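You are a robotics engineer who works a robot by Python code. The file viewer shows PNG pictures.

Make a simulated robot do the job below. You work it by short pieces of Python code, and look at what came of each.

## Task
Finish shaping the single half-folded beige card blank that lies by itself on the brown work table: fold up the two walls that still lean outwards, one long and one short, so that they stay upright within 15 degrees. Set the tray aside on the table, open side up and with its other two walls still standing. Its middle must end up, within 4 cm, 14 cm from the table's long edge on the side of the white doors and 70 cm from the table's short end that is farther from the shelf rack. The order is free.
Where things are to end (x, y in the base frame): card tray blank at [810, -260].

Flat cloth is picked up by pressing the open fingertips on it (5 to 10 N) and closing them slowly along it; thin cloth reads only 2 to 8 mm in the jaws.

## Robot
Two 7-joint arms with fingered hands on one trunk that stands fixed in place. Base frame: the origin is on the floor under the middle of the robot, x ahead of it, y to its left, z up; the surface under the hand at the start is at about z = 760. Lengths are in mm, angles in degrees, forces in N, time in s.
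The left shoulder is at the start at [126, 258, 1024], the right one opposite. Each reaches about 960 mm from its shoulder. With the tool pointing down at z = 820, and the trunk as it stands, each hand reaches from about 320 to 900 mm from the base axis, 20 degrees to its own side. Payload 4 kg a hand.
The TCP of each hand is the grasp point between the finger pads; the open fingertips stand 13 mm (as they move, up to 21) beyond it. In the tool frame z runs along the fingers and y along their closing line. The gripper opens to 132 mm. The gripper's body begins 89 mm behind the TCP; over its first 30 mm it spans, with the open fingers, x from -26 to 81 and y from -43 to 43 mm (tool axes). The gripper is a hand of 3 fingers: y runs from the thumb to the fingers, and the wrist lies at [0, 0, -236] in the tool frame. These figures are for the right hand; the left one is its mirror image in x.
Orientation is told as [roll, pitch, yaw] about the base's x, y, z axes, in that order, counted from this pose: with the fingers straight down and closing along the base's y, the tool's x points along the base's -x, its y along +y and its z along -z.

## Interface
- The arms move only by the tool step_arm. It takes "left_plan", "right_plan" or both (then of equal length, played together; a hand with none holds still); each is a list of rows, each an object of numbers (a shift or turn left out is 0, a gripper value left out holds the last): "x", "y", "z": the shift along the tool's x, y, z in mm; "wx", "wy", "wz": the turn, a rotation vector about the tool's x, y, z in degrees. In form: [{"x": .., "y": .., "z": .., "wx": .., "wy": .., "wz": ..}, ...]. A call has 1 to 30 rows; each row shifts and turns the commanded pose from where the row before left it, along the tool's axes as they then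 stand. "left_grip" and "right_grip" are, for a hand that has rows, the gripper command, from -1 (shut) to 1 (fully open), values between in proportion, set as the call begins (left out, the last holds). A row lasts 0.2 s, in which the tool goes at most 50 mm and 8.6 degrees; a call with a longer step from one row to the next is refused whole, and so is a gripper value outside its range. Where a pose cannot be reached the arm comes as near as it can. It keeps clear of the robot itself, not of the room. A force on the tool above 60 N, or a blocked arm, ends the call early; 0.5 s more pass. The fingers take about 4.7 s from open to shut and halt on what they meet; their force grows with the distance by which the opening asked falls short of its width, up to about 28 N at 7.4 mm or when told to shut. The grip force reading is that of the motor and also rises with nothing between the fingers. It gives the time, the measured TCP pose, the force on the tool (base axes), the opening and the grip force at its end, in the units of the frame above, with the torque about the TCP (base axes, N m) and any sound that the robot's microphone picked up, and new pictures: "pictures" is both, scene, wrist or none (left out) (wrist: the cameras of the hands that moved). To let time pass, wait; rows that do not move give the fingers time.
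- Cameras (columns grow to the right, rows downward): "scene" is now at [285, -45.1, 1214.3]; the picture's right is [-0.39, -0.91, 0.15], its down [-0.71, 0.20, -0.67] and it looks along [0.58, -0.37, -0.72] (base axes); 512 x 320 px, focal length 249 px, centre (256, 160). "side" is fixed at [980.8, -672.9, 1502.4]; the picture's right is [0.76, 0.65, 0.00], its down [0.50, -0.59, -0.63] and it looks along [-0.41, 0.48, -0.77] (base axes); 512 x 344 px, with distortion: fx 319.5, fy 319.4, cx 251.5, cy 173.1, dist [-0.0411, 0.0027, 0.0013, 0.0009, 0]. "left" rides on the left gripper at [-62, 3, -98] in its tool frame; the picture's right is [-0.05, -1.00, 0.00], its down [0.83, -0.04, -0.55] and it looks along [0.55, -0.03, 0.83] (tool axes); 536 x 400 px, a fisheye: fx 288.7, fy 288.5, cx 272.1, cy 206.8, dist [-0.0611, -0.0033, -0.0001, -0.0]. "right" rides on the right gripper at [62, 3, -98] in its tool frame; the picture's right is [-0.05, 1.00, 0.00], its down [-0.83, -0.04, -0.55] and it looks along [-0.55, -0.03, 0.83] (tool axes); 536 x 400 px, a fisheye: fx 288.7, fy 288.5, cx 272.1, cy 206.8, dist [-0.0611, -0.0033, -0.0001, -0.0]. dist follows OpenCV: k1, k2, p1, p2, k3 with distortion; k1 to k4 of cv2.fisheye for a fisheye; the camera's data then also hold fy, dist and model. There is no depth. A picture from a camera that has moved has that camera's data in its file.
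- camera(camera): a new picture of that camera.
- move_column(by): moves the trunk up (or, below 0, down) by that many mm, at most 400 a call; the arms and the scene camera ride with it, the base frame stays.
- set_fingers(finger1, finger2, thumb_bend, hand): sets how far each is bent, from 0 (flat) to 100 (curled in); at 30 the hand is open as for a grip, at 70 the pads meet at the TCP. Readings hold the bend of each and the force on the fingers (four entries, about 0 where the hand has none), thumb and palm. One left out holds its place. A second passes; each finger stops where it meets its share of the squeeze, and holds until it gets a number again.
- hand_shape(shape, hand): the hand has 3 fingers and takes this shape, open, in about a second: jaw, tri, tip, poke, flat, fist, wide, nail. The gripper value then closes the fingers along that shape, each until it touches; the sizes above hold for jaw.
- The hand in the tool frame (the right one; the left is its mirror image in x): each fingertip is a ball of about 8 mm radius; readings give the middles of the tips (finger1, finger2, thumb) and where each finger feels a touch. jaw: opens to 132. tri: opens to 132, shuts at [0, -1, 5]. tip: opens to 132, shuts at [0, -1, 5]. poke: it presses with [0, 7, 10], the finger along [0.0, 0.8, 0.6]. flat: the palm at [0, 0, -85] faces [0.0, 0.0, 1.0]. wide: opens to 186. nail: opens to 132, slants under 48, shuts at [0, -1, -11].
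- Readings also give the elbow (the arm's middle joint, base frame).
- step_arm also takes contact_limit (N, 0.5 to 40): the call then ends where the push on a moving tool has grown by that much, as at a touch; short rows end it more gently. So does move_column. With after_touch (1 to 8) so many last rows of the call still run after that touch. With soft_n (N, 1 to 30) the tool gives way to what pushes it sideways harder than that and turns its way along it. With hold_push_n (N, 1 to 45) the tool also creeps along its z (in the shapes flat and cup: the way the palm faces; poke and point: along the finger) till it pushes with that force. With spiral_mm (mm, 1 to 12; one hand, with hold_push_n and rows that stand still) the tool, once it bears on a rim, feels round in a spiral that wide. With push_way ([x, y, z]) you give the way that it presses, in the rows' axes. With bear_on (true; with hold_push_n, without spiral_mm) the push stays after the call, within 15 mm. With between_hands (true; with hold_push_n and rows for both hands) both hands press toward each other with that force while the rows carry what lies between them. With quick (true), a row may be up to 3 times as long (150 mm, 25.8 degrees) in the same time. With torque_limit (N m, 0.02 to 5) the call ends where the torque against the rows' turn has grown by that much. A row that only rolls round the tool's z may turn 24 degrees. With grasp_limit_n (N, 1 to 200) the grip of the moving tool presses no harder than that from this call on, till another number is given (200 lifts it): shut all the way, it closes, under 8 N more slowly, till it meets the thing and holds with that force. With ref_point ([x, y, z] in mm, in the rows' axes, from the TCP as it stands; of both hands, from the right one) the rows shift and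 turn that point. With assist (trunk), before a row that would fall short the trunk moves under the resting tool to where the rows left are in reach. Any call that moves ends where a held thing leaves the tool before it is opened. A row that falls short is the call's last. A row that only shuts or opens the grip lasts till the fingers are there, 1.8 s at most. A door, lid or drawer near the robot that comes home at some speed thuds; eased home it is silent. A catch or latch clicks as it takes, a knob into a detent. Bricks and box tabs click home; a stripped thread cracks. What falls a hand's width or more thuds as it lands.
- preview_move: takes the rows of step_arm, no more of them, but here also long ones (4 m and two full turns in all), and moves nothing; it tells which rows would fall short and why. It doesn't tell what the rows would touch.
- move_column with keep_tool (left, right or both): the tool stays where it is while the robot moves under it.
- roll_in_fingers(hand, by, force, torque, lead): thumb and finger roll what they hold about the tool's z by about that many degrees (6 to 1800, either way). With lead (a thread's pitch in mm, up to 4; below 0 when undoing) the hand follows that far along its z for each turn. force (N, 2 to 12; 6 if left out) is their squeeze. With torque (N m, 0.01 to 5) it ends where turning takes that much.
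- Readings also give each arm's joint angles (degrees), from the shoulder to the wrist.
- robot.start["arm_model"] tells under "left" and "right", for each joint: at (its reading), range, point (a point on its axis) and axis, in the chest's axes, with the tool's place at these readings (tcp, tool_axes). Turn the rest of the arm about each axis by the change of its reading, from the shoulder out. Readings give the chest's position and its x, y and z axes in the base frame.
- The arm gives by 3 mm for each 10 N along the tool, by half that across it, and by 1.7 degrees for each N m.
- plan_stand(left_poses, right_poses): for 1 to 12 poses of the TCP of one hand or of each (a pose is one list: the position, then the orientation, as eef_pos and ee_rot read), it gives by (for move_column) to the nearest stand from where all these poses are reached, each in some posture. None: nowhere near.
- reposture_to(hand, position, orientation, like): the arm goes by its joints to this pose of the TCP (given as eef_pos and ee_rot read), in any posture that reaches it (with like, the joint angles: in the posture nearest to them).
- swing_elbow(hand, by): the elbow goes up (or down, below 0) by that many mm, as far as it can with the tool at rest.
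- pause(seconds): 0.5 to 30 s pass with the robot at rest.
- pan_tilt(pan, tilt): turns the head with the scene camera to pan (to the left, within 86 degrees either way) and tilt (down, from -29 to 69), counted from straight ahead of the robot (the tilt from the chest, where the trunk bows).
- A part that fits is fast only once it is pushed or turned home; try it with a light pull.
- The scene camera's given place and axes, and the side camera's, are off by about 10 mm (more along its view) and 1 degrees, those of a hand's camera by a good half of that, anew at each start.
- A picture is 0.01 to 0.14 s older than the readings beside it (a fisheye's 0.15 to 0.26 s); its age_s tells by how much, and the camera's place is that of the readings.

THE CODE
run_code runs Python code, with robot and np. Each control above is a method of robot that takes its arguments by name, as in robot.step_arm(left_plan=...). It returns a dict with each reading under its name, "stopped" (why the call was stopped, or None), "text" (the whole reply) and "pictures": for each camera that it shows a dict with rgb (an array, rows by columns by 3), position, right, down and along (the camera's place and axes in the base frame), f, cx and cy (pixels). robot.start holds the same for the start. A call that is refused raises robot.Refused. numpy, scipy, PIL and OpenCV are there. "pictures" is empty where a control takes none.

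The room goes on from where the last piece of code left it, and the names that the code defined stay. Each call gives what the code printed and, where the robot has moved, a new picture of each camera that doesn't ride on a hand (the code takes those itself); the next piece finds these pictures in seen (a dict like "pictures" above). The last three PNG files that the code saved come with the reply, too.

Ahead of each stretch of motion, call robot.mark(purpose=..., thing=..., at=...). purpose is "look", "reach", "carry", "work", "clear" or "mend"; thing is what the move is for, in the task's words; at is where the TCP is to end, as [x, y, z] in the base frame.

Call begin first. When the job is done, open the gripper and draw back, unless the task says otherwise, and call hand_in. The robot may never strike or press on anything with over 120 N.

Request:
begin()

```text
The code runs in /workdir/runs/start0.
t: 0.0
left_eef_pos: [580.7, 135.1, 1003.3]
left_ee_rot: [0.1, 0.2, 0.0]
left_wrist_force: [-1.0, 0.2, -0.7]
left_ft_torque: [0.0, 0.01, 0.01]
left_grip_width: 131.9
left_grasp_force: 0.1
left_shape: jaw
left_bend: [30.0, 30.0, 30.0]
left_finger forces: [0.0, 0.0, 0.0, 0.0, 0.0, 0.1]
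left_fingertips: [[-12.4, 74.7, 5.1], [11.9, 74.0, 4.5], [-0.1, -75.5, 3.6]]
left_joint angles: [130.3, 37.9, -84.5, 88.7, -74.5, 107.4, -36.0]
left_elbow: [395.9, 441.7, 1124.8]
right_eef_pos: [475.9, -360.4, 930.4]
right_ee_rot: [0.1, 0.0, 0.1]
right_wrist_force: [0.1, 1.1, -0.7]
right_ft_torque: [0.04, 0.0, 0.0]
right_grip_width: 131.7
right_grasp_force: 0.2
right_shape: jaw
right_bend: [30.0, 30.0, 30.0]
right_finger forces: [0.0, 0.1, 0.2, 0.0, 0.0, 0.0]
right_fingertips: [[11.5, 74.3, 5.1], [-12.0, 73.9, 4.5], [0.6, -74.8, 4.4]]
right_joint angles: [21.4, 115.6, 9.0, 116.0, -63.0, 86.8, 117.2]
right_elbow: [156.6, -560.0, 1177.8]
trunk travel left (down, up): [-85.0, 377.0]
chest position: [94.0, -0.4, 1036.1]
chest axes: [[0.9338, 0.0001, -0.3577], [0.0002, 1.0, 0.0009], [0.3577, -0.0009, 0.9338]]
head pan, tilt: [-24.9, 27.9]
at 0 s; pictures: scene, side
```

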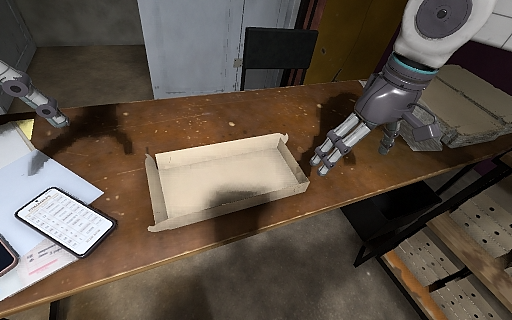

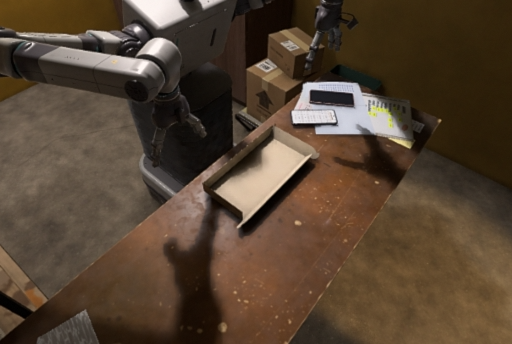

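```python
from PIL import Image
import cv2, json
print(robot.start.keys())
for k,p in robot.start['pictures'].items():
    print(k,{a:b for a,b in p.items() if a!='rgb'})
def save(p,name,box=None,s=3):
    im=Image.fromarray(np.array(p['rgb']).astype(np.uint8))
    if box: im=im.crop(box)
    im=im.resize((im.width*s,im.height*s),Image.BICUBIC); im.save(name)
P=robot.start['pictures']
save(P['scene'],'a.png',(130,110,330,250),6)
save(P['side'],'b.png',(190,110,340,240),7)
r=robot.camera(camera='right'); print(r['text'])
PR=r['pictures']['right']
r=robot.camera(camera='left'); print(r['text'])
PL=r['pictures']['left']
Image.fromarray(np.hstack([PL['rgb'],PR['rgb']])).resize((536*3,600),Image.BICUBIC).save('c.png')
```

```text
dict_keys(['stopped', 'text', 't', 'left_eef_pos', 'left_ee_rot', 'left_wrist_force', 'left_ft_torque', 'left_grip_width', 'left_grasp_force', 'left_shape', 'left_bend', 'left_finger forces', 'left_fingertips', 'left_joint angles', 'left_elbow', 'right_eef_pos', 'right_ee_rot', 'right_wrist_force', 'right_ft_torque', 'right_grip_width', 'right_grasp_force', 'right_shape', 'right_bend', 'right_finger forces', 'right_fingertips', 'right_joint angles', 'right_elbow', 'trunk travel left (down, up)', 'chest position', 'chest axes', 'head pan, tilt', 'pictures', 'arm_model'])
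scene {'position': array([ 285. ,  -45.1, 1214.3]), 'right': array([-0.3934, -0.9071,  0.1499]), 'down': array([-0.7124,  0.1977, -0.6734]), 'along': array([ 0.5812, -0.3717, -0.724 ]), 'f': 249.3, 'cx': 256.0, 'cy': 160.0, 'age_s': 0.04}
right {'position': array([ 413.8, -357.1, 1029.7]), 'right': array([5.130e-02, 9.987e-01, 4.000e-04]), 'down': array([ 0.8307, -0.0428,  0.555 ]), 'along': array([ 0.5544, -0.0282, -0.8319]), 'f': 288.7, 'cx': 272.1, 'cy': 206.8, 'fy': 288.5, 'dist': array([-0.0611, -0.0033, -0.0001, -0.    ]), 'model': 'fisheye', 'age_s': 0.225}
left {'position': array([ 644.5,  139.2, 1100.1]), 'right': array([ 5.380e-02, -9.985e-01, -3.000e-04]), 'down': array([-0.8302, -0.0448,  0.5558]), 'along': array([-0.5549, -0.0296, -0.8313]), 'f': 288.7, 'cx': 272.1, 'cy': 206.8, 'fy': 288.5, 'dist': array([-0.0611, -0.0033, -0.0001, -0.    ]), 'model': 'fisheye', 'age_s': 0.184}
side {'position': array([ 980.8, -672.9, 1502.4]), 'right': array([0.7618, 0.6478, 0.    ]), 'down': array([ 0.5014, -0.5896, -0.6333]), 'along': array([-0.4103,  0.4824, -0.7739]), 'f': 319.5, 'cx': 251.5, 'cy': 173.1, 'fy': 319.4, 'dist': array([-0.0411,  0.0027,  0.0013,  0.0009,  0.    ]), 'model': 'radial', 'age_s': 0.05}
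taken
taken
at 0 s; pictures: a.png, b.png, c.png
```

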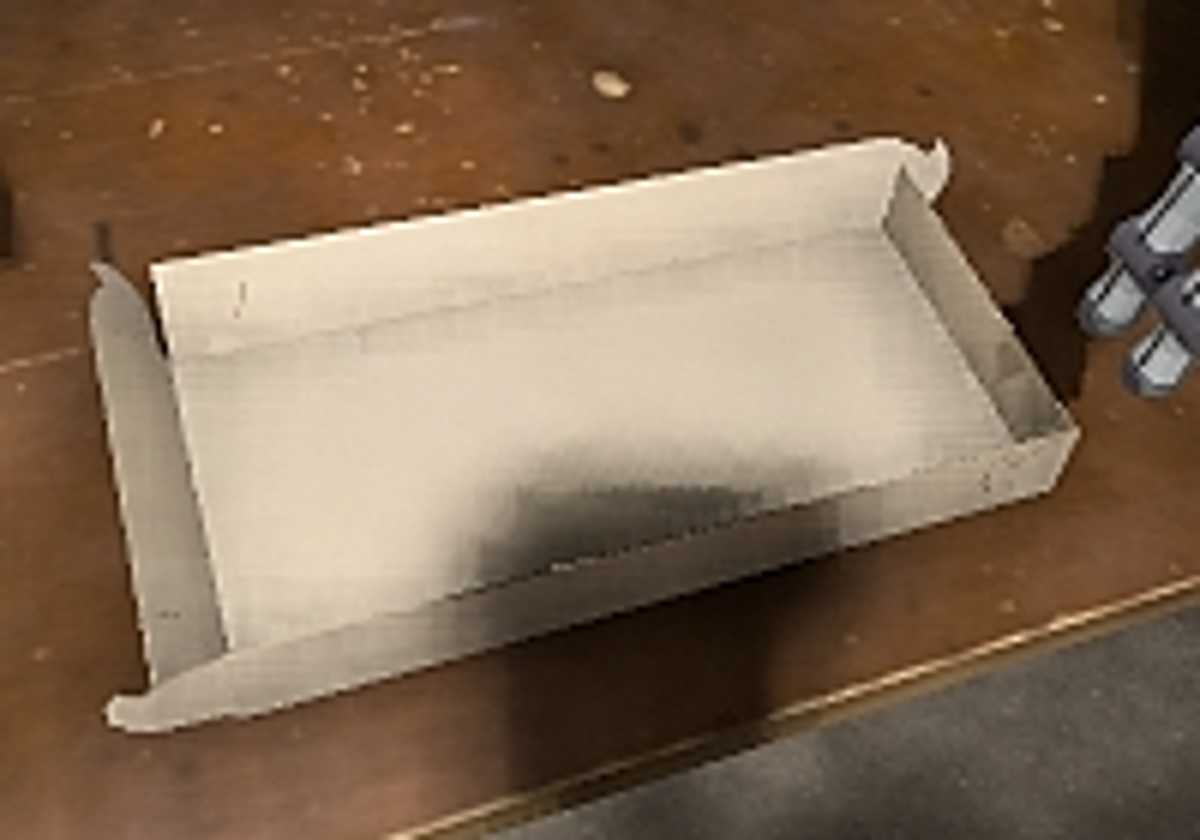

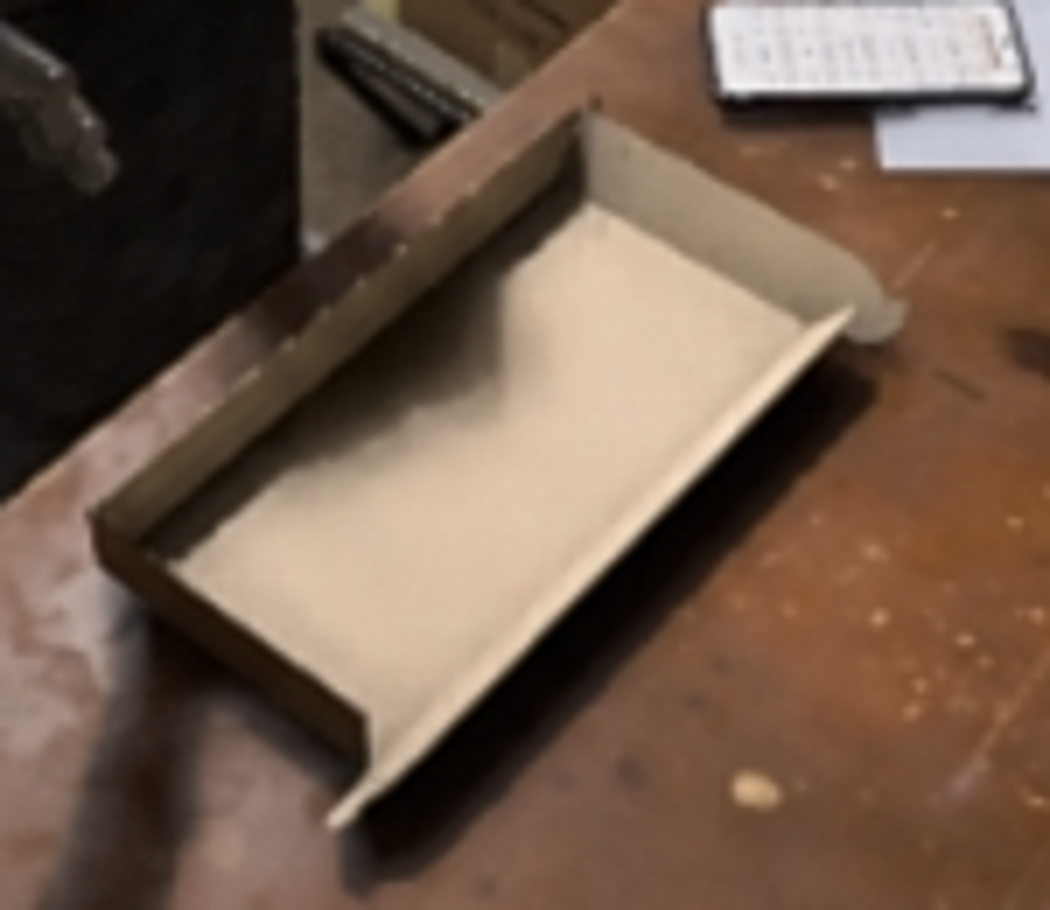

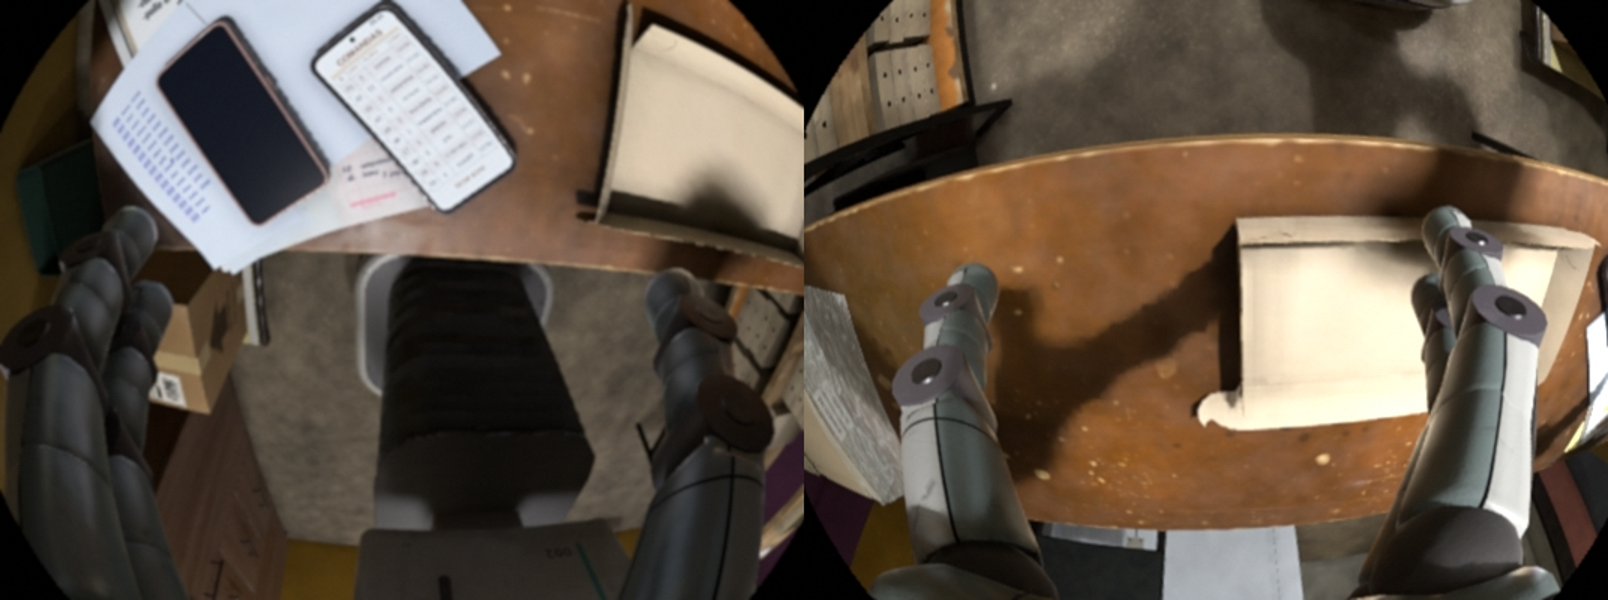

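```python
def ray(p,u,v):
    f=p['f']; fy=p.get('fy',f)
    K=np.array([[f,0,p['cx']],[0,fy,p['cy']],[0,0,1.]])
    pt=np.array([[[u,v]]],float)
    m=p.get('model')
    if m=='fisheye': x,y=cv2.fisheye.undistortPoints(pt,K,np.array(p['dist'],float))[0,0]
    elif m=='radial': x,y=cv2.undistortPoints(pt,K,np.array(p['dist'],float))[0,0]
    else: x,y=(u-p['cx'])/f,(v-p['cy'])/fy
    d=x*np.array(p['right'])+y*np.array(p['down'])+np.array(p['along'])
    return np.array(p['position'],float),d/np.linalg.norm(d)
def onz(p,u,v,z=760):
    o,d=ray(p,u,v); return o+d*(z-o[2])/d[2]
def proj(p,X):
    X=np.atleast_2d(np.array(X,float))-np.array(p['position'])
    c=np.stack([X@np.array(p['right']),X@np.array(p['down']),X@np.array(p['along'])],1)
    f=p['f']; fy=p.get('fy',f)
    K=np.array([[f,0,p['cx']],[0,fy,p['cy']],[0,0,1.]])
    m=p.get('model')
    if m=='fisheye': return cv2.fisheye.projectPoints(c[None],np.zeros(3),np.zeros(3),K,np.array(p['dist'],float))[0][0]
    d=np.array(p['dist'],float) if m=='radial' else np.zeros(5)
    return cv2.projectPoints(c,np.zeros(3),np.zeros(3),K,d)[0][:,0]
def tri(obs):
    A=np.zeros((3,3));b=np.zeros(3);R=[ray(*o) for o in obs]
    for o,d in R:
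        M=np.eye(3)-np.outer(d,d);A+=M;b+=M@o
    X=np.linalg.solve(A,b)
    return X.round(1),[round(float(np.linalg.norm(np.cross(X-o,d))),1) for o,d in R]
np.set_printoptions(suppress=True,precision=1)
sc=lambda x,y:(P['scene'],130+(x+.5)/6-.5,110+(y+.5)/6-.5)
sd=lambda x,y:(P['side'],190+(x+.5)/7-.5,110+(y+.5)/7-.5)
rr=lambda x,y:(PR,(x-804+.5)/1.5-.5,(y+.5)/1.5-.5)
ll=lambda x,y:(PL,(x+.5)/1.5-.5,(y+.5)/1.5-.5)
print('spot',tri([sc(610,84),sd(756,790),rr(1323,459)]), onz(*sc(610,84)),onz(*sd(756,790)),onz(*rr(1323,459)))
print('near right top',tri([sc(1079,430),sd(92,515),rr(1238,218)]))
print('far right top of short',tri([sc(903,167),sd(365,712)]))
print('far wall top left',tri([sc(152,267),sd(853,307),ll(652,24)]))
print('floor near left',tri([sd(590,203)] +[sc(232,660)]))
for n,o in dict(sc_fl=sc(172,365),sc_fr=sc(883,228),sc_nr_out=sc(1052,490),sc_nl=sc(240,715),sd_nl=sd(590,203),sd_fr=sd(368,772),r_nr=rr(1241,246),r_fr=rr(1243,386),l_fl=ll(634,50)).items(): print(n,onz(*o))
save(PL,'a.png',(360,0,536,200),5)
save(PR,'b.png',(250,120,536,310),5)
save(P['scene'],'c.png',None,3)
```

```text
spot (array([ 791.1, -260.7,  763.3]), [3.3, 1.3, 3.7]) [ 798.7 -265.3  760. ] [ 791.  -260.1  760. ] [ 791.4 -257.4  760. ]
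near right top (array([ 519.7, -347.5,  793. ]), [9.5, 4.0, 11.5])
far right top of short (array([ 672.3, -349.3,  801. ]), [0.0, 0.0])
far wall top left (array([703.5, -49.8, 791.6]), [1.4, 11.6, 12.5])
floor near left (array([549.2, -49.1, 760.9]), [1.9, 1.9])
sc_fl [680.3 -49.5 760. ]
sc_fr [ 676.3 -351.4  760. ]
sc_nr_out [ 526.9 -351.2  760. ]
sc_nl [531.2 -46.4 760. ]
sd_nl [548.  -50.3 760. ]
sd_fr [ 673.1 -349.9  760. ]
r_nr [ 541.3 -343.9  760. ]
r_fr [ 673.  -343.9  760. ]
l_fl [690.2 -47.7 760. ]
at 0 s; pictures: a.png, b.png, c.png
```

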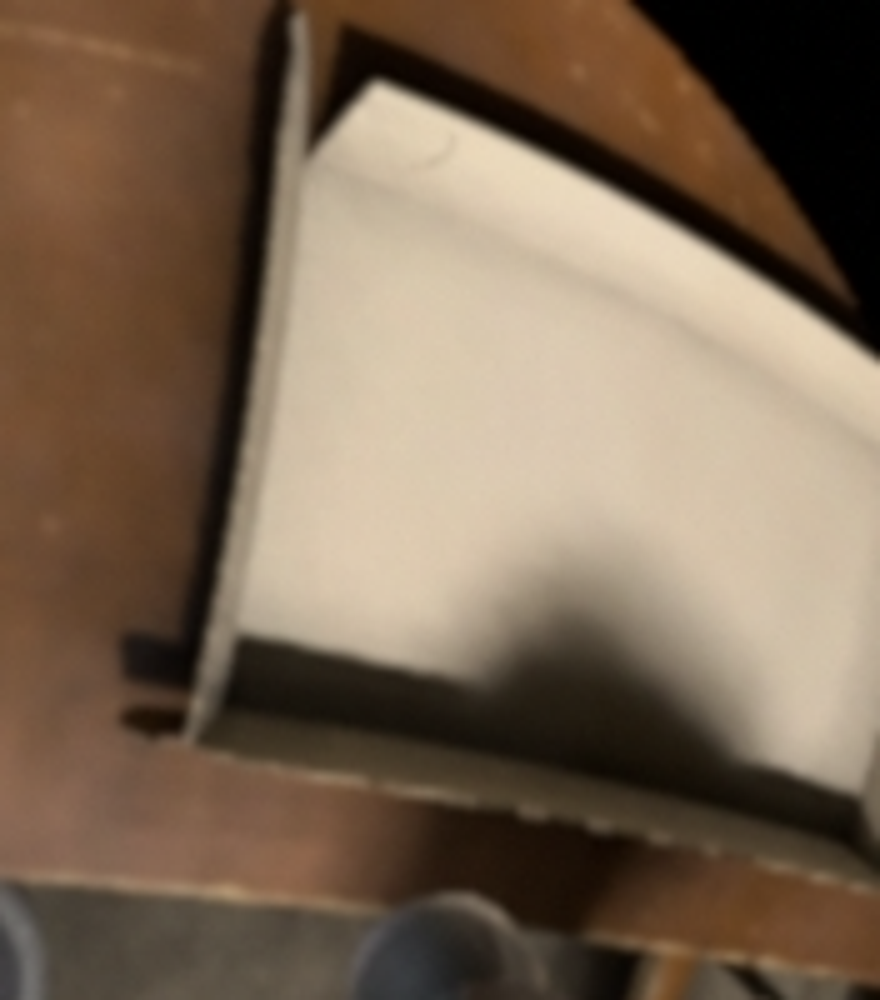

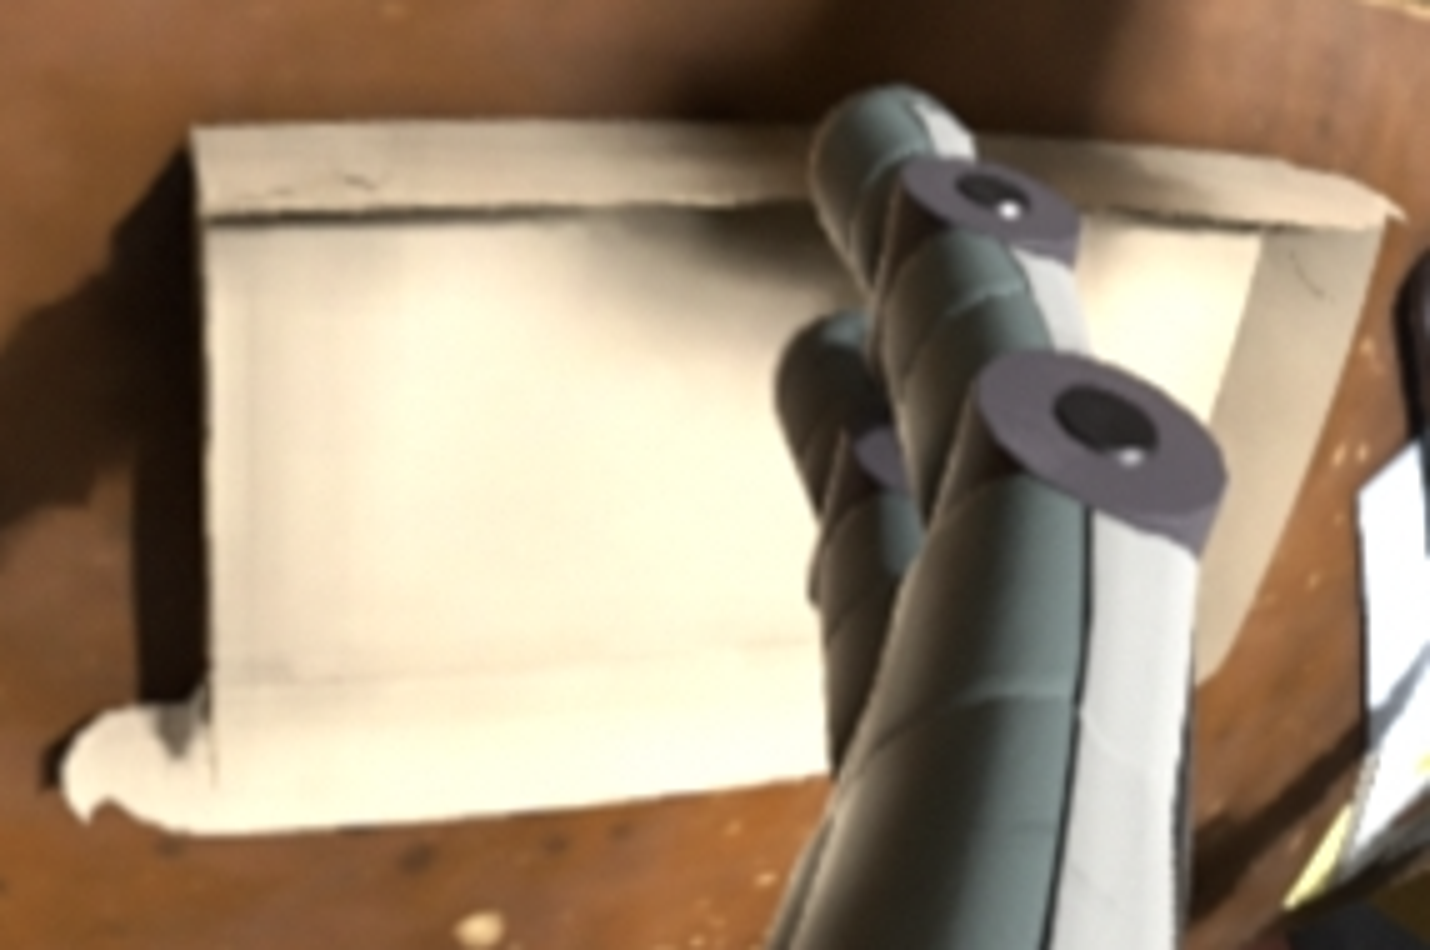

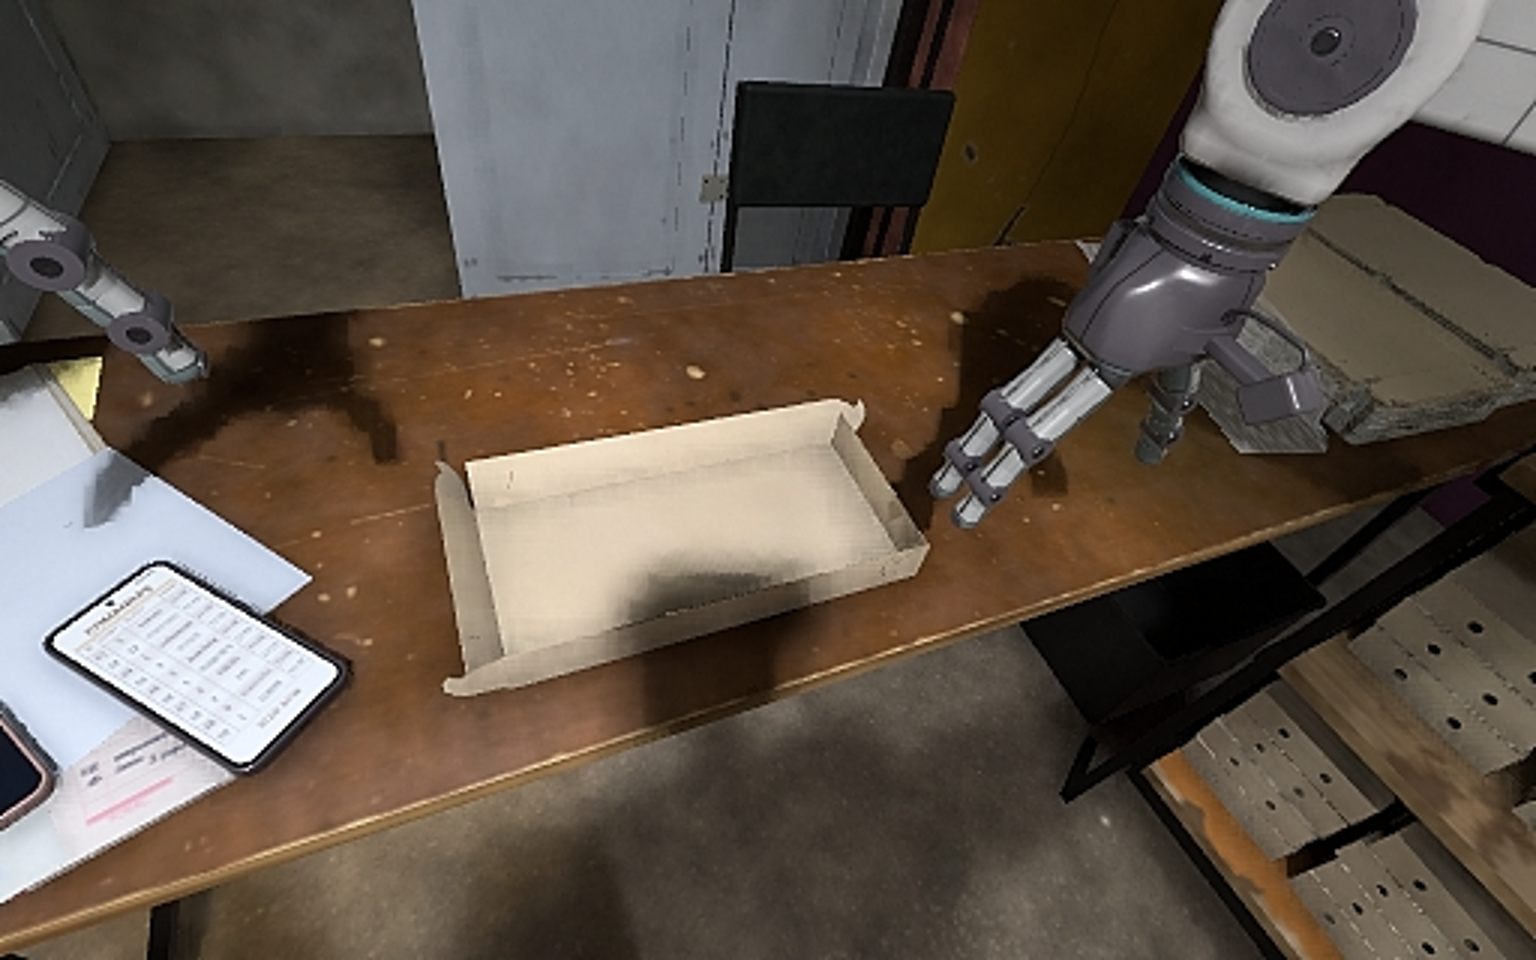

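```python
from scipy.optimize import least_squares
from scipy.spatial.transform import Rotation as Rot
r5=lambda x,y:('right',250+(x+.5)/5-.5,120+(y+.5)/5-.5)
l5=lambda x,y:('left',360+(x+.5)/5-.5,(y+.5)/5-.5)
s6=lambda x,y:('scene',)+sc(x,y)[1:]
d7=lambda x,y:('side',)+sd(x,y)[1:]
CAM=dict(scene=P['scene'],side=P['side'],left=PL,right=PR)
def corr(p,c):
    q=dict(p);R=Rot.from_rotvec(np.radians(c[3:6])).as_matrix()
    q['position']=np.array(p['position'])+c[:3]
    for k in('right','down','along'): q[k]=R@np.array(p[k])
    return q
def model(m):
    cx,cy,yaw,W,L,H,aN,aF,aL,aR,z=m
    s=lambda a:H*np.sin(np.radians(a)); c=lambda a:H*np.cos(np.radians(a))
    w,l=W/2,L/2
    d=dict(nr=[-w,-l,0],nl=[-w,l,0],fr=[w,-l,0],fl=[w,l,0],
      Nr=[-w-s(aN),-l,c(aN)],Nl=[-w-s(aN),l,c(aN)],Fr=[w+s(aF),-l,c(aF)],Fl=[w+s(aF),l,c(aF)],
      Ln=[-w,l+s(aL),c(aL)],Lf=[w,l+s(aL),c(aL)],Rn=[-w,-l-s(aR),c(aR)],Rf=[w,-l-s(aR),c(aR)])
    R=Rot.from_euler('z',yaw,degrees=True).as_matrix()
    return {k:R@np.array(v,float)+[cx,cy,z] for k,v in d.items()}
pts=[('nr',r5(193,126)),('nr',s6(1052,490)),('Nr',r5(203,218)),('Nr',s6(1079,430)),('Nr',d7(92,515)),
('Rf',s6(903,167)),('Rf',d7(365,712)),('Rf',r5(215,785)),('fr',s6(883,228)),('fr',r5(212,684)),('fr',d7(368,772)),
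('Fl',s6(152,267)),('Fl',d7(853,307)),('Fl',l5(378,79)),('fl',s6(172,365)),('fl',l5(305,160)),('Ln',l5(188,742))]
lines=[(('Fl','Fr'),s6(800,152)),(('Fl','Fr'),s6(500,204)),(('Fl','Fr'),r5(300,832)),(('Fl','Fr'),r5(800,778)),(('Fl','Fr'),l5(800,304)),
(('nl','fl'),s6(228,640)),(('nl','fl'),d7(595,205)),(('nl','fl'),d7(800,323)),(('nl','fl'),l5(240,630)),(('nl','fl'),r5(1260,236)),(('nl','fl'),r5(1213,410)),
(('Ln','Lf'),s6(148,670)),(('Ln','Lf'),s6(97,355)),(('Ln','Lf'),d7(620,123)),(('Ln','Lf'),d7(830,243)),(('Ln','Lf'),r5(1380,235)),(('Ln','Lf'),r5(1270,560)),
(('Nl','Nr'),s6(570,566)),(('Nl','Nr'),d7(390,252)),(('Nl','Nr'),r5(600,205)),(('Nl','Nr'),l5(530,809)),
(('nl','nr'),s6(400,668)),(('nl','nr'),r5(1200,152)),(('nl','nr'),r5(500,117))]
spots=[[s6(610,84),d7(756,790),r5(480,929)]]
names=list(CAM)
m0=np.array([600,-200,0,150,300,40,0,40,25,0,761.])
def res(v):
    M=model(v[:11]); C={n:corr(CAM[n],v[11+6*i:17+6*i]) for i,n in enumerate(names)}
    e=[]
    for k,(n,u,w) in pts: e+=list((proj(C[n],M[k])[0]-[u,w])/.6)
    for (a,b),(n,u,w) in lines:
        o,d=ray(C[n],u,w); N=np.cross(M[a]-o,M[b]-o);N/=np.linalg.norm(N); e.append(N@d*C[n]['f']/.5)
    for S in spots:
        X=np.mean([onz(C[n],u,w,v[10]-1) for n,u,w in S],0)
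        for n,u,w in S: e+=list((proj(C[n],X)[0]-[u,w])/.5)
    for i,n in enumerate(names):
        k=1 if i<2 else .55
        e+=list(v[11+6*i:14+6*i]/(6*k))+list(v[14+6*i:17+6*i]/(.6*k))
    e.append((v[10]-761)/3)
    return np.array(e)
sol=least_squares(res,np.r_[m0,np.zeros(24)])
print(sol.x[:11]);print(sol.x[11:].reshape(4,6));print(sol.fun)
M0=sol.x[:11].copy(); CC={n:sol.x[11+6*i:17+6*i] for i,n in enumerate(names)}
for k,v in model(M0).items(): print(k,v)
EDG=[('nr','nl'),('nl','fl'),('fl','fr'),('fr','nr'),('nr','Nr'),('Nr','Nl'),('Nl','nl'),('fr','Fr'),('Fr','Fl'),('Fl','fl'),('nl','Ln'),('Ln','Lf'),('Lf','fl'),('nr','Rn'),('Rn','Rf'),('Rf','fr')]
def overlay(p,m,name,box,s):
    im=np.array(Image.fromarray(np.array(p['rgb']).astype(np.uint8)).crop(box).resize(((box[2]-box[0])*s,(box[3]-box[1])*s),Image.BICUBIC))
    M=model(m)
    for a,b in EDG:
        q=(proj(p,np.linspace(M[a],M[b],12))-box[:2]+.5)*s-.5
        cv2.polylines(im,[q.round().astype(np.int32)],False,(0,255,0),1,cv2.LINE_AA)
    Image.fromarray(im).save(name)
overlay(corr(CAM['scene'],CC['scene']),M0,'a.png',(130,110,330,250),6)
overlay(corr(CAM['side'],CC['side']),M0,'b.png',(190,110,340,240),7)
S=corr(CAM['side'],CC['side']); Sc=corr(CAM['scene'],CC['scene'])
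print('far edge',onz(S,440,120),onz(S,287,342),onz(Sc,600/3,286/3),onz(Sc,1000/3,246/3),'near',onz(Sc,600/3,742/3))
print(robot.start['arm_model'])
```

```text
[ 603.3 -192.6   -0.1  151.7  303.5   39.1   -2.1   38.2   37.4   -0.1
  762. ]
[[-3.2  3.5  4.4  0.1 -0.   0.7]
 [ 5.8 -4.6 10.7  0.1 -0.  -0.7]
 [-7.2 -2.7 -8.8  0.2  0.4 -0.2]
 [ 6.4  3.   3.1 -0.1 -0.  -0.3]]
[ 0.3  0.4 -0.4  0.7  0.6 -1.1 -0.  -0.3 -1.9 -0.9 -0.3 -1.3  0.4  0.6
  0.2  3.   0.1 -0.3 -1.4 -0.4  0.2 -0.7 -0.1 -1.   1.7 -0.6 -1.   0.2
  0.2 -0.1  1.3  1.1 -0.   0.4 -0.4 -0.  -1.9 -0.6 -0.5 -0.3 -0.3  0.1
  0.4  0.9 -1.4  0.   0.3 -0.9  0.4  1.1 -0.6  1.  -0.1 -0.   1.4 -2.
 -0.4  1.3  0.   0.5  0.1  0.7  0.3  0.2 -0.5  0.6  0.7  0.2 -0.   1.1
  1.  -0.8  1.8  0.1 -0.  -1.2 -2.2 -0.8 -2.7  0.7  1.1 -0.6  1.9  0.9
  0.9 -0.3 -0.1 -0.9  0.3]
nr [ 527.2 -344.2  762. ]
nl [527.7 -40.7 762. ]
fr [ 678.9 -344.5  762. ]
fl [679.4 -40.9 762. ]
Nr [ 528.6 -344.2  801.1]
Nl [529.1 -40.7 801.1]
Fr [ 703.1 -344.5  792.7]
Fl [703.6 -41.  792.7]
Ln [527.8 -16.9 793. ]
Lf [679.5 -17.2 793. ]
Rn [ 527.2 -344.1  801.1]
Rf [ 678.9 -344.4  801.1]
far edge [955.9 422.  760. ] [ 950.1 -513.3  760. ] [ 955.6 -205.6  760. ] [ 958.4 -734.1  760. ] near [476.2 -84.2 760. ]
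{'left': {'at': [130.27, 37.93, -84.53, 88.74, -74.48, 107.35, -36.01], 'range': [[-66.0, 170.0], [-23.0, 147.0], [-147.0, 147.0], [2.0, 144.0], [-164.0, 164.0], [-115.0, 115.0], [-172.0, 172.0]], 'point': [[34.3, 185.5, -0.7], [34.4, 259.1, -0.7], [95.4, 321.7, 51.5], [250.6, 443.2, 188.2], [318.7, 371.2, 261.5], [374.8, 137.6, 364.6], [394.7, 137.5, 313.3]], 'axis': [[-0.0003, -1.0, 0.0008], [-0.6505, 0.0008, 0.7595], [-0.5993, -0.6149, -0.5126], [0.692, -0.076, -0.7179], [-0.4156, 0.7712, -0.4822], [0.7539, 0.5887, 0.2917], [-0.3617, 0.0012, 0.9323]], 'slides': [False, False, False, False, False, False, False], 'tcp': [460.3, 137.3, 144.2], 'tool_axes': [[-0.9323, -0.0008, -0.3617], [-0.0003, 1.0, -0.0014], [0.3617, -0.0012, -0.9323]]}, 'right': {'at': [21.37, 115.59, 9.01, 116.02, -62.99, 86.81, 117.21], 'range': [[-66.0, 170.0], [-23.0, 147.0], [-147.0, 147.0], [2.0, 144.0], [-164.0, 164.0], [-115.0, 115.0], [-172.0, 172.0]], 'point': [[34.2, -183.8, -0.4], [34.2, -257.3, -0.3], [17.9, -349.1, 40.7], [7.2, -561.3, 151.9], [115.7, -531.5, 202.3], [302.7, -358.1, 259.6], [322.6, -358.1, 208.4]], 'axis': [[-0.0003, -1.0, 0.0008], [-0.9293, 0.0, -0.3694], [-0.1598, -0.9015, 0.4022], [-0.4744, 0.4274, 0.7695], [0.848, 0.4564, 0.2694], [-0.4257, 0.8894, -0.1664], [0.3623, -0.001, -0.9321]], 'slides': [False, False, False, False, False, False, False], 'tcp': [388.3, -358.3, 39.3], 'tool_axes': [[-0.9321, 0.0002, -0.3623], [0.0005, 1.0, -0.0009], [0.3623, -0.001, -0.9321]]}}
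at 0 s; pictures: a.png, b.png
```

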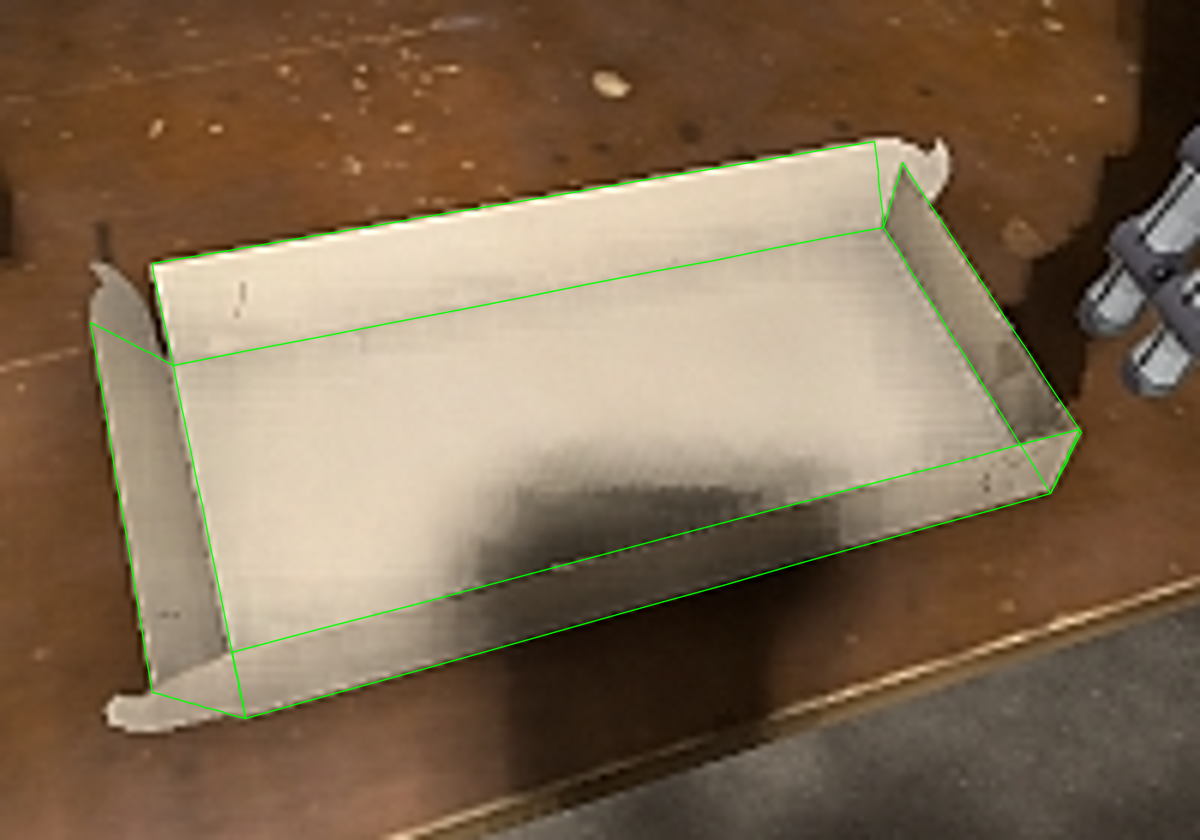

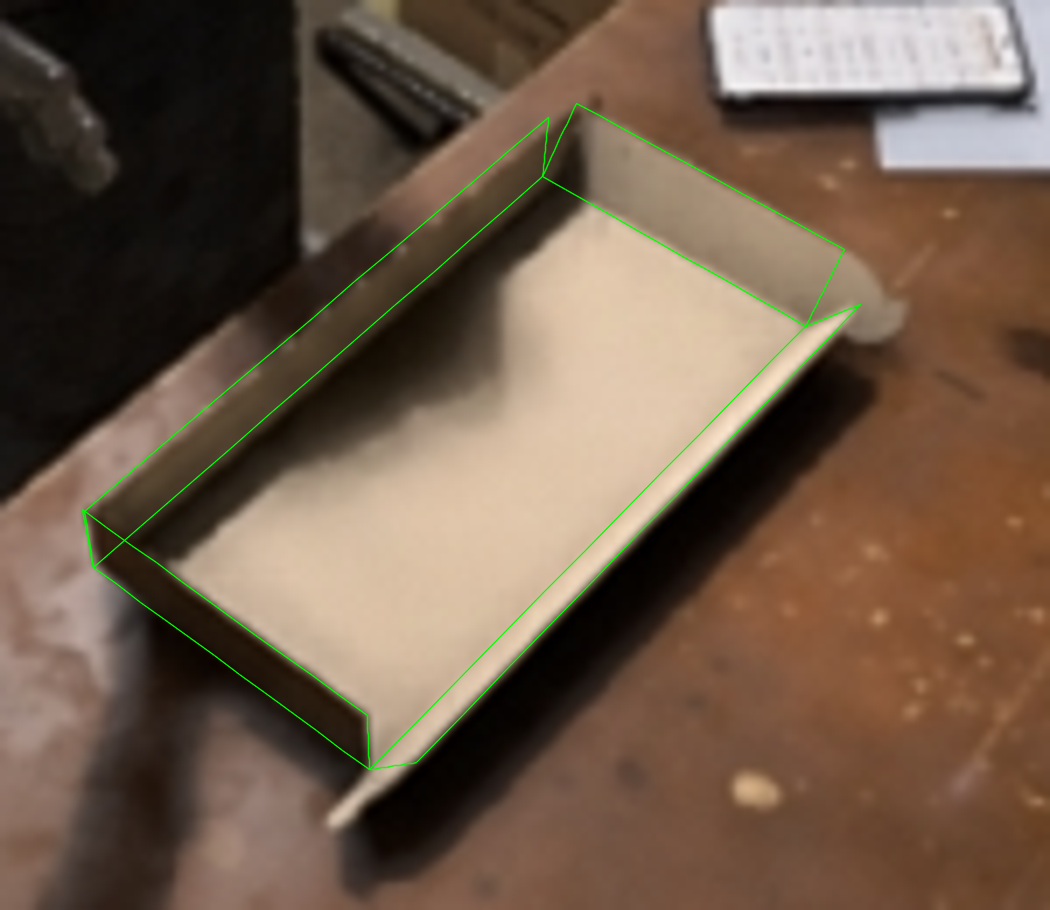

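```python
R0=np.diag([-1.,1,-1])
def RM(e): return Rot.from_euler('xyz',e,degrees=True).as_matrix()@R0
last=robot.start
def pose(h,r=None):
    r=r or last
    return np.array(r[h+'_eef_pos'],float),RM(r[h+'_ee_rot'])
def rows(p0,poses):
    p,R=p0;out=[]
    for q,Q in poses:
        d=R.T@(np.array(q)-p);w=np.degrees(Rot.from_matrix(R.T@Q).as_rotvec())
        out.append(dict(zip(['x','y','z','wx','wy','wz'],map(float,np.r_[d,w]))));p,R=np.array(q),Q
    return out
def bez(p0,ctrl,Q,n):
    C=[p0[0]]+[np.array(c,float) for c in ctrl]; w=Rot.from_matrix(p0[1].T@Q).as_rotvec(); out=[]
    for i in range(1,n+1):
        t=i/n; t=.35*t+.65*(3*t*t-2*t**3); D=C
        while len(D)>1: D=[a*(1-t)+b*t for a,b in zip(D,D[1:])]
        out.append((D[0],p0[1]@Rot.from_rotvec(w*t).as_matrix()))
    return out
def show(r):
    print('t',r['t'],'stopped',r['stopped'])
    for h in('left','right'):
        print(h,*[f"{k}={r.get(h+'_'+k)}" for k in('eef_pos','ee_rot','wrist_force','ft_torque','grip_width','finger forces','fingertips')])
    for l in r['text'].split('\n'):
        if not l.startswith(('left_','right_','chest','head','trunk','t:')) or 'mean' in l or 'touch' in l: print('  >',l)
def tips(h,r=None):
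    r=r or last;p,R=pose(h,r);return p+np.array(r[h+'_fingertips'])@R.T
QL=RM([-25,0,0]); FT=np.array([0,43,8.])
Lpre=np.array([603,4,792.])-QL@FT
Lp=bez(pose('left'),[[600,-10,930],Lpre],QL,12)
QR=RM([0,0,0])
Rp=bez(pose('right'),[[585,-272,900],[590,-268,795]],QR,12)
print(Lpre)
print(robot.preview_move(left_plan=rows(pose('left'),Lp),right_plan=rows(pose('right'),Rp))['text'])
for pit in (10,20):
  QF=RM([0,pit,0])
  ex=[(Lpre+[0,-55,0],QL),(Lpre+[0,-10,50],QL),(np.array([735,-130,840.]),QF),(np.array([730,-130,792.]),QF),(np.array([680,-130,798.]),QF)]
  print(QF[:,2],robot.preview_move(left_plan=rows(pose('left'),Lp+ex),right_plan=rows(pose('right'),Rp+[(np.array([590,-268,777.]),QR)]*5))['text'])
print(robot.plan_stand(right_poses=[[590,-268,777,0,0,0],[797,-335,777,0,0,0],[797,-335,860,0,0,0]])['text'])
print('phone',onz(Sc,352/3,670/3,765),'paper',onz(Sc,312/3,578/3))
```

```text
[603.  -31.6 817.4]
every row is in reach
left fingertips at the last pose, as now bent (base frame): [[615.0, 34.0, 783.0], [591.0, 34.0, 783.0], [603.0, -100.0, 847.0]]
right fingertips at the last pose, as now bent (base frame): [[577.0, -193.0, 792.0], [601.0, -193.0, 792.0], [589.0, -342.0, 793.0]]
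[-0.2  0.  -1. ] left hand would fall short: row 15, 16, 17 (row 15: joint 2 at its end (1 is at the shoulder); short by 29.0 mm and 5.0 degrees; another posture of the arm reaches the last pose; with assist the robot looks for a place from which the rows are in reach)
left fingertips at the last pose, as now bent (base frame): [[691.0, -55.0, 793.0], [667.0, -55.0, 797.0], [679.0, -204.0, 796.0]]
right fingertips at the last pose, as now bent (base frame): [[577.0, -193.0, 774.0], [601.0, -193.0, 774.0], [589.0, -342.0, 775.0]]
[-0.3  0.  -0.9] left hand would fall short: row 15, 16, 17 (row 15: joint 2, 4 at its end (1 is at the shoulder); short by 45.0 mm and 9.0 degrees; the last pose is in reach with the trunk moved by -50.0 mm; with assist the robot looks for a place from which the rows are in reach)
left fingertips at the last pose, as now bent (base frame): [[689.0, -55.0, 791.0], [667.0, -55.0, 799.0], [679.0, -204.0, 796.0]]
right fingertips at the last pose, as now bent (base frame): [[577.0, -193.0, 774.0], [601.0, -193.0, 774.0], [589.0, -342.0, 775.0]]
by: 0.0
phone [567.9  47.3 765. ] paper [650.1  68.6 760. ]
at 0 s; pictures: scene, side
```

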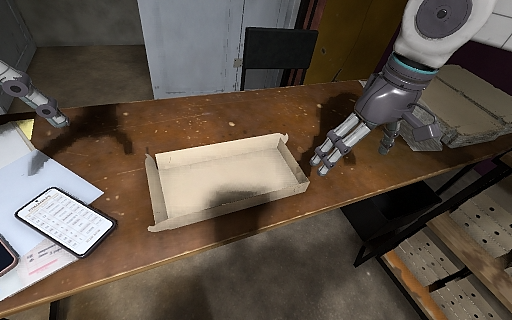

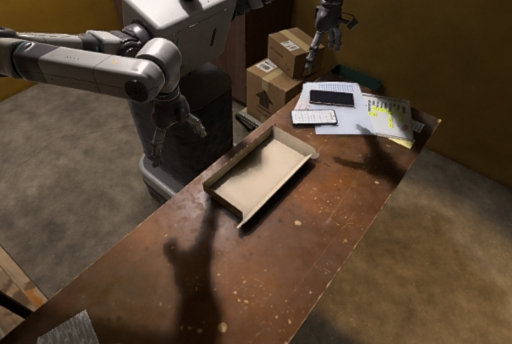

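```python
for e in ([-25,10,0],[-25,18,0],[-25,0,-30],[-25,0,-50],[-20,0,-70],[-15,0,-90],[-30,0,-45]):
 for yy in (-85,-115):
  QF=RM(e)
  ex=[(Lpre+[0,-55,0],QL),(Lpre+[0,-10,40],QL),(np.array([722,yy,825.])-QF@FT,QF),(np.array([722,yy,785.])-QF@FT,QF),(np.array([670,yy,795.])-QF@FT,QF)]
  t=robot.preview_move(left_plan=rows(pose('left'),Lp+ex),right_plan=rows(pose('right'),Rp+[(np.array([590,-268,777.]),QR)]*5))['text']
  print(e,yy,(QF[:,2]*100),t.split('\n')[0][:150])
```

```text
[-25, 10, 0] -85 [-15.7 -42.3 -89.3] every row is in reach
[-25, 10, 0] -115 [-15.7 -42.3 -89.3] every row is in reach
[-25, 18, 0] -85 [-28.  -42.3 -86.2] left hand would fall short: row 15, 16 (row 15: joint 4 at its end (1 is at the shoulder); short by 8.0 mm and 1.0 degrees; another posture of the arm
[-25, 18, 0] -115 [-28.  -42.3 -86.2] left hand would fall short: row 15, 16 (row 15: the arm is stretched; short by 17.0 mm and 2.0 degrees; another posture of the arm reaches the last po
[-25, 0, -30] -85 [-21.1 -36.6 -90.6] every row is in reach
[-25, 0, -30] -115 [-21.1 -36.6 -90.6] every row is in reach
[-25, 0, -50] -85 [-32.4 -27.2 -90.6] every row is in reach
[-25, 0, -50] -115 [-32.4 -27.2 -90.6] left hand would fall short: row 15, 16 (row 15: joint 4 at its end (1 is at the shoulder); short by 6.0 mm and 2.0 degrees; another posture of the arm
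[-20, 0, -70] -85 [-32.1 -11.7 -94. ] every row is in reach
[-20, 0, -70] -115 [-32.1 -11.7 -94. ] left hand would fall short: row 15, 16 (row 15: the arm is stretched; short by 10.0 mm and 6.0 degrees; another posture of the arm reaches the last po
[-15, 0, -90] -85 [-25.9  -0.  -96.6] every row is in reach
[-15, 0, -90] -115 [-25.9  -0.  -96.6] left hand would fall short: row 15, 16 (row 15: joint 2 at its end (1 is at the shoulder); short by 6.0 mm and 4.0 degrees; another posture of the arm
[-30, 0, -45] -85 [-35.4 -35.4 -86.6] every row is in reach
[-30, 0, -45] -115 [-35.4 -35.4 -86.6] left hand would fall short: row 15, 16 (row 15: the arm is stretched; short by 7.0 mm and 2.0 degrees; another posture of the arm reaches the last pos
at 0 s; pictures: scene, side
```

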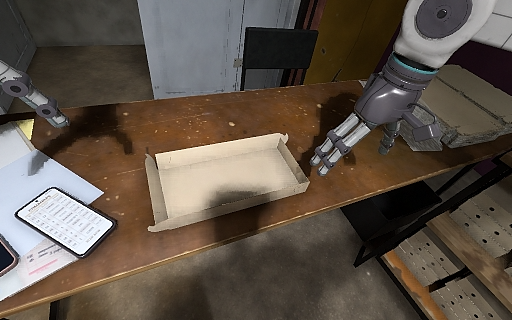

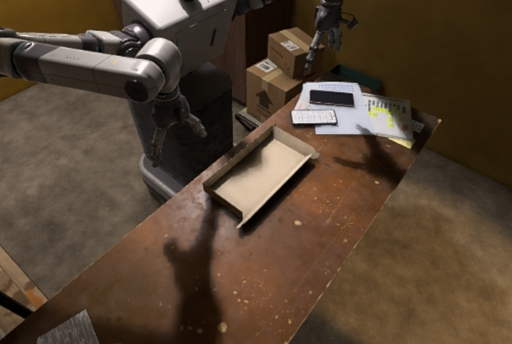

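```python
Rp=bez(pose('right'),[[585,-262,905],[590,-262,790]],QR,12)
robot.mark(purpose='reach',thing='card tray blank: its floor (right hand) and its short leaning wall (left hand)',at=[590,-262,775])
last=robot.step_arm(left_plan=rows(pose('left'),Lp),right_plan=rows(pose('right'),Rp),left_grip=0.05,right_grip=0.2,pictures='wrist')
show(last);print(tips('left'),tips('right'))
def hands(name='c.png',r=None):
    global HL,HR
    HL=robot.camera(camera='left')['pictures']['left'];HR=robot.camera(camera='right')['pictures']['right']
    Image.fromarray(np.hstack([HL['rgb'],HR['rgb']])).resize((536*3,600),Image.BICUBIC).save(name)
hands()
overlay(HL,M0,'a.png',(0,0,536,400),2);overlay(HR,M0,'b.png',(0,0,536,400),2)
```

```text
t 3.5 stopped None
left eef_pos=[603.4, -31.5, 820.3] ee_rot=[-24.9, -0.2, -0.2] wrist_force=[-0.8, -0.1, 1.4] ft_torque=[-0.01, -0.01, 0.0] grip_width=68.7 finger forces=[0.0, 0.0, 0.0, 0.0, 0.0, 0.1] fingertips=[[-12.1, 42.7, 5.1], [11.3, 42.1, 4.9], [0.0, -43.3, 3.9]]
right eef_pos=[590.0, -262.9, 793.9] ee_rot=[0.2, 0.1, 0.1] wrist_force=[-0.7, 0.4, -0.7] ft_torque=[-0.02, -0.01, -0.01] grip_width=78.2 finger forces=[0.0, 0.0, 0.0, 0.0, 0.1, 0.1] fingertips=[[11.8, 47.4, 6.3], [-11.5, 46.9, 5.7], [-0.1, -49.6, 3.9]]
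  > left joints allow a turn about the tool's z of: [140.0, -210.0]
  > right joints allow a turn about the tool's z of: [50.0, -300.0]
[[615.7   5.  797.7]
 [592.3   4.7 798.1]
 [603.2 -72.4 835. ]] [[ 578.1 -215.5  787.8]
 [ 601.4 -216.   788.3]
 [ 590.2 -312.5  789.8]]
at 4 s; pictures: scene, side, c.png, a.png, b.png
```

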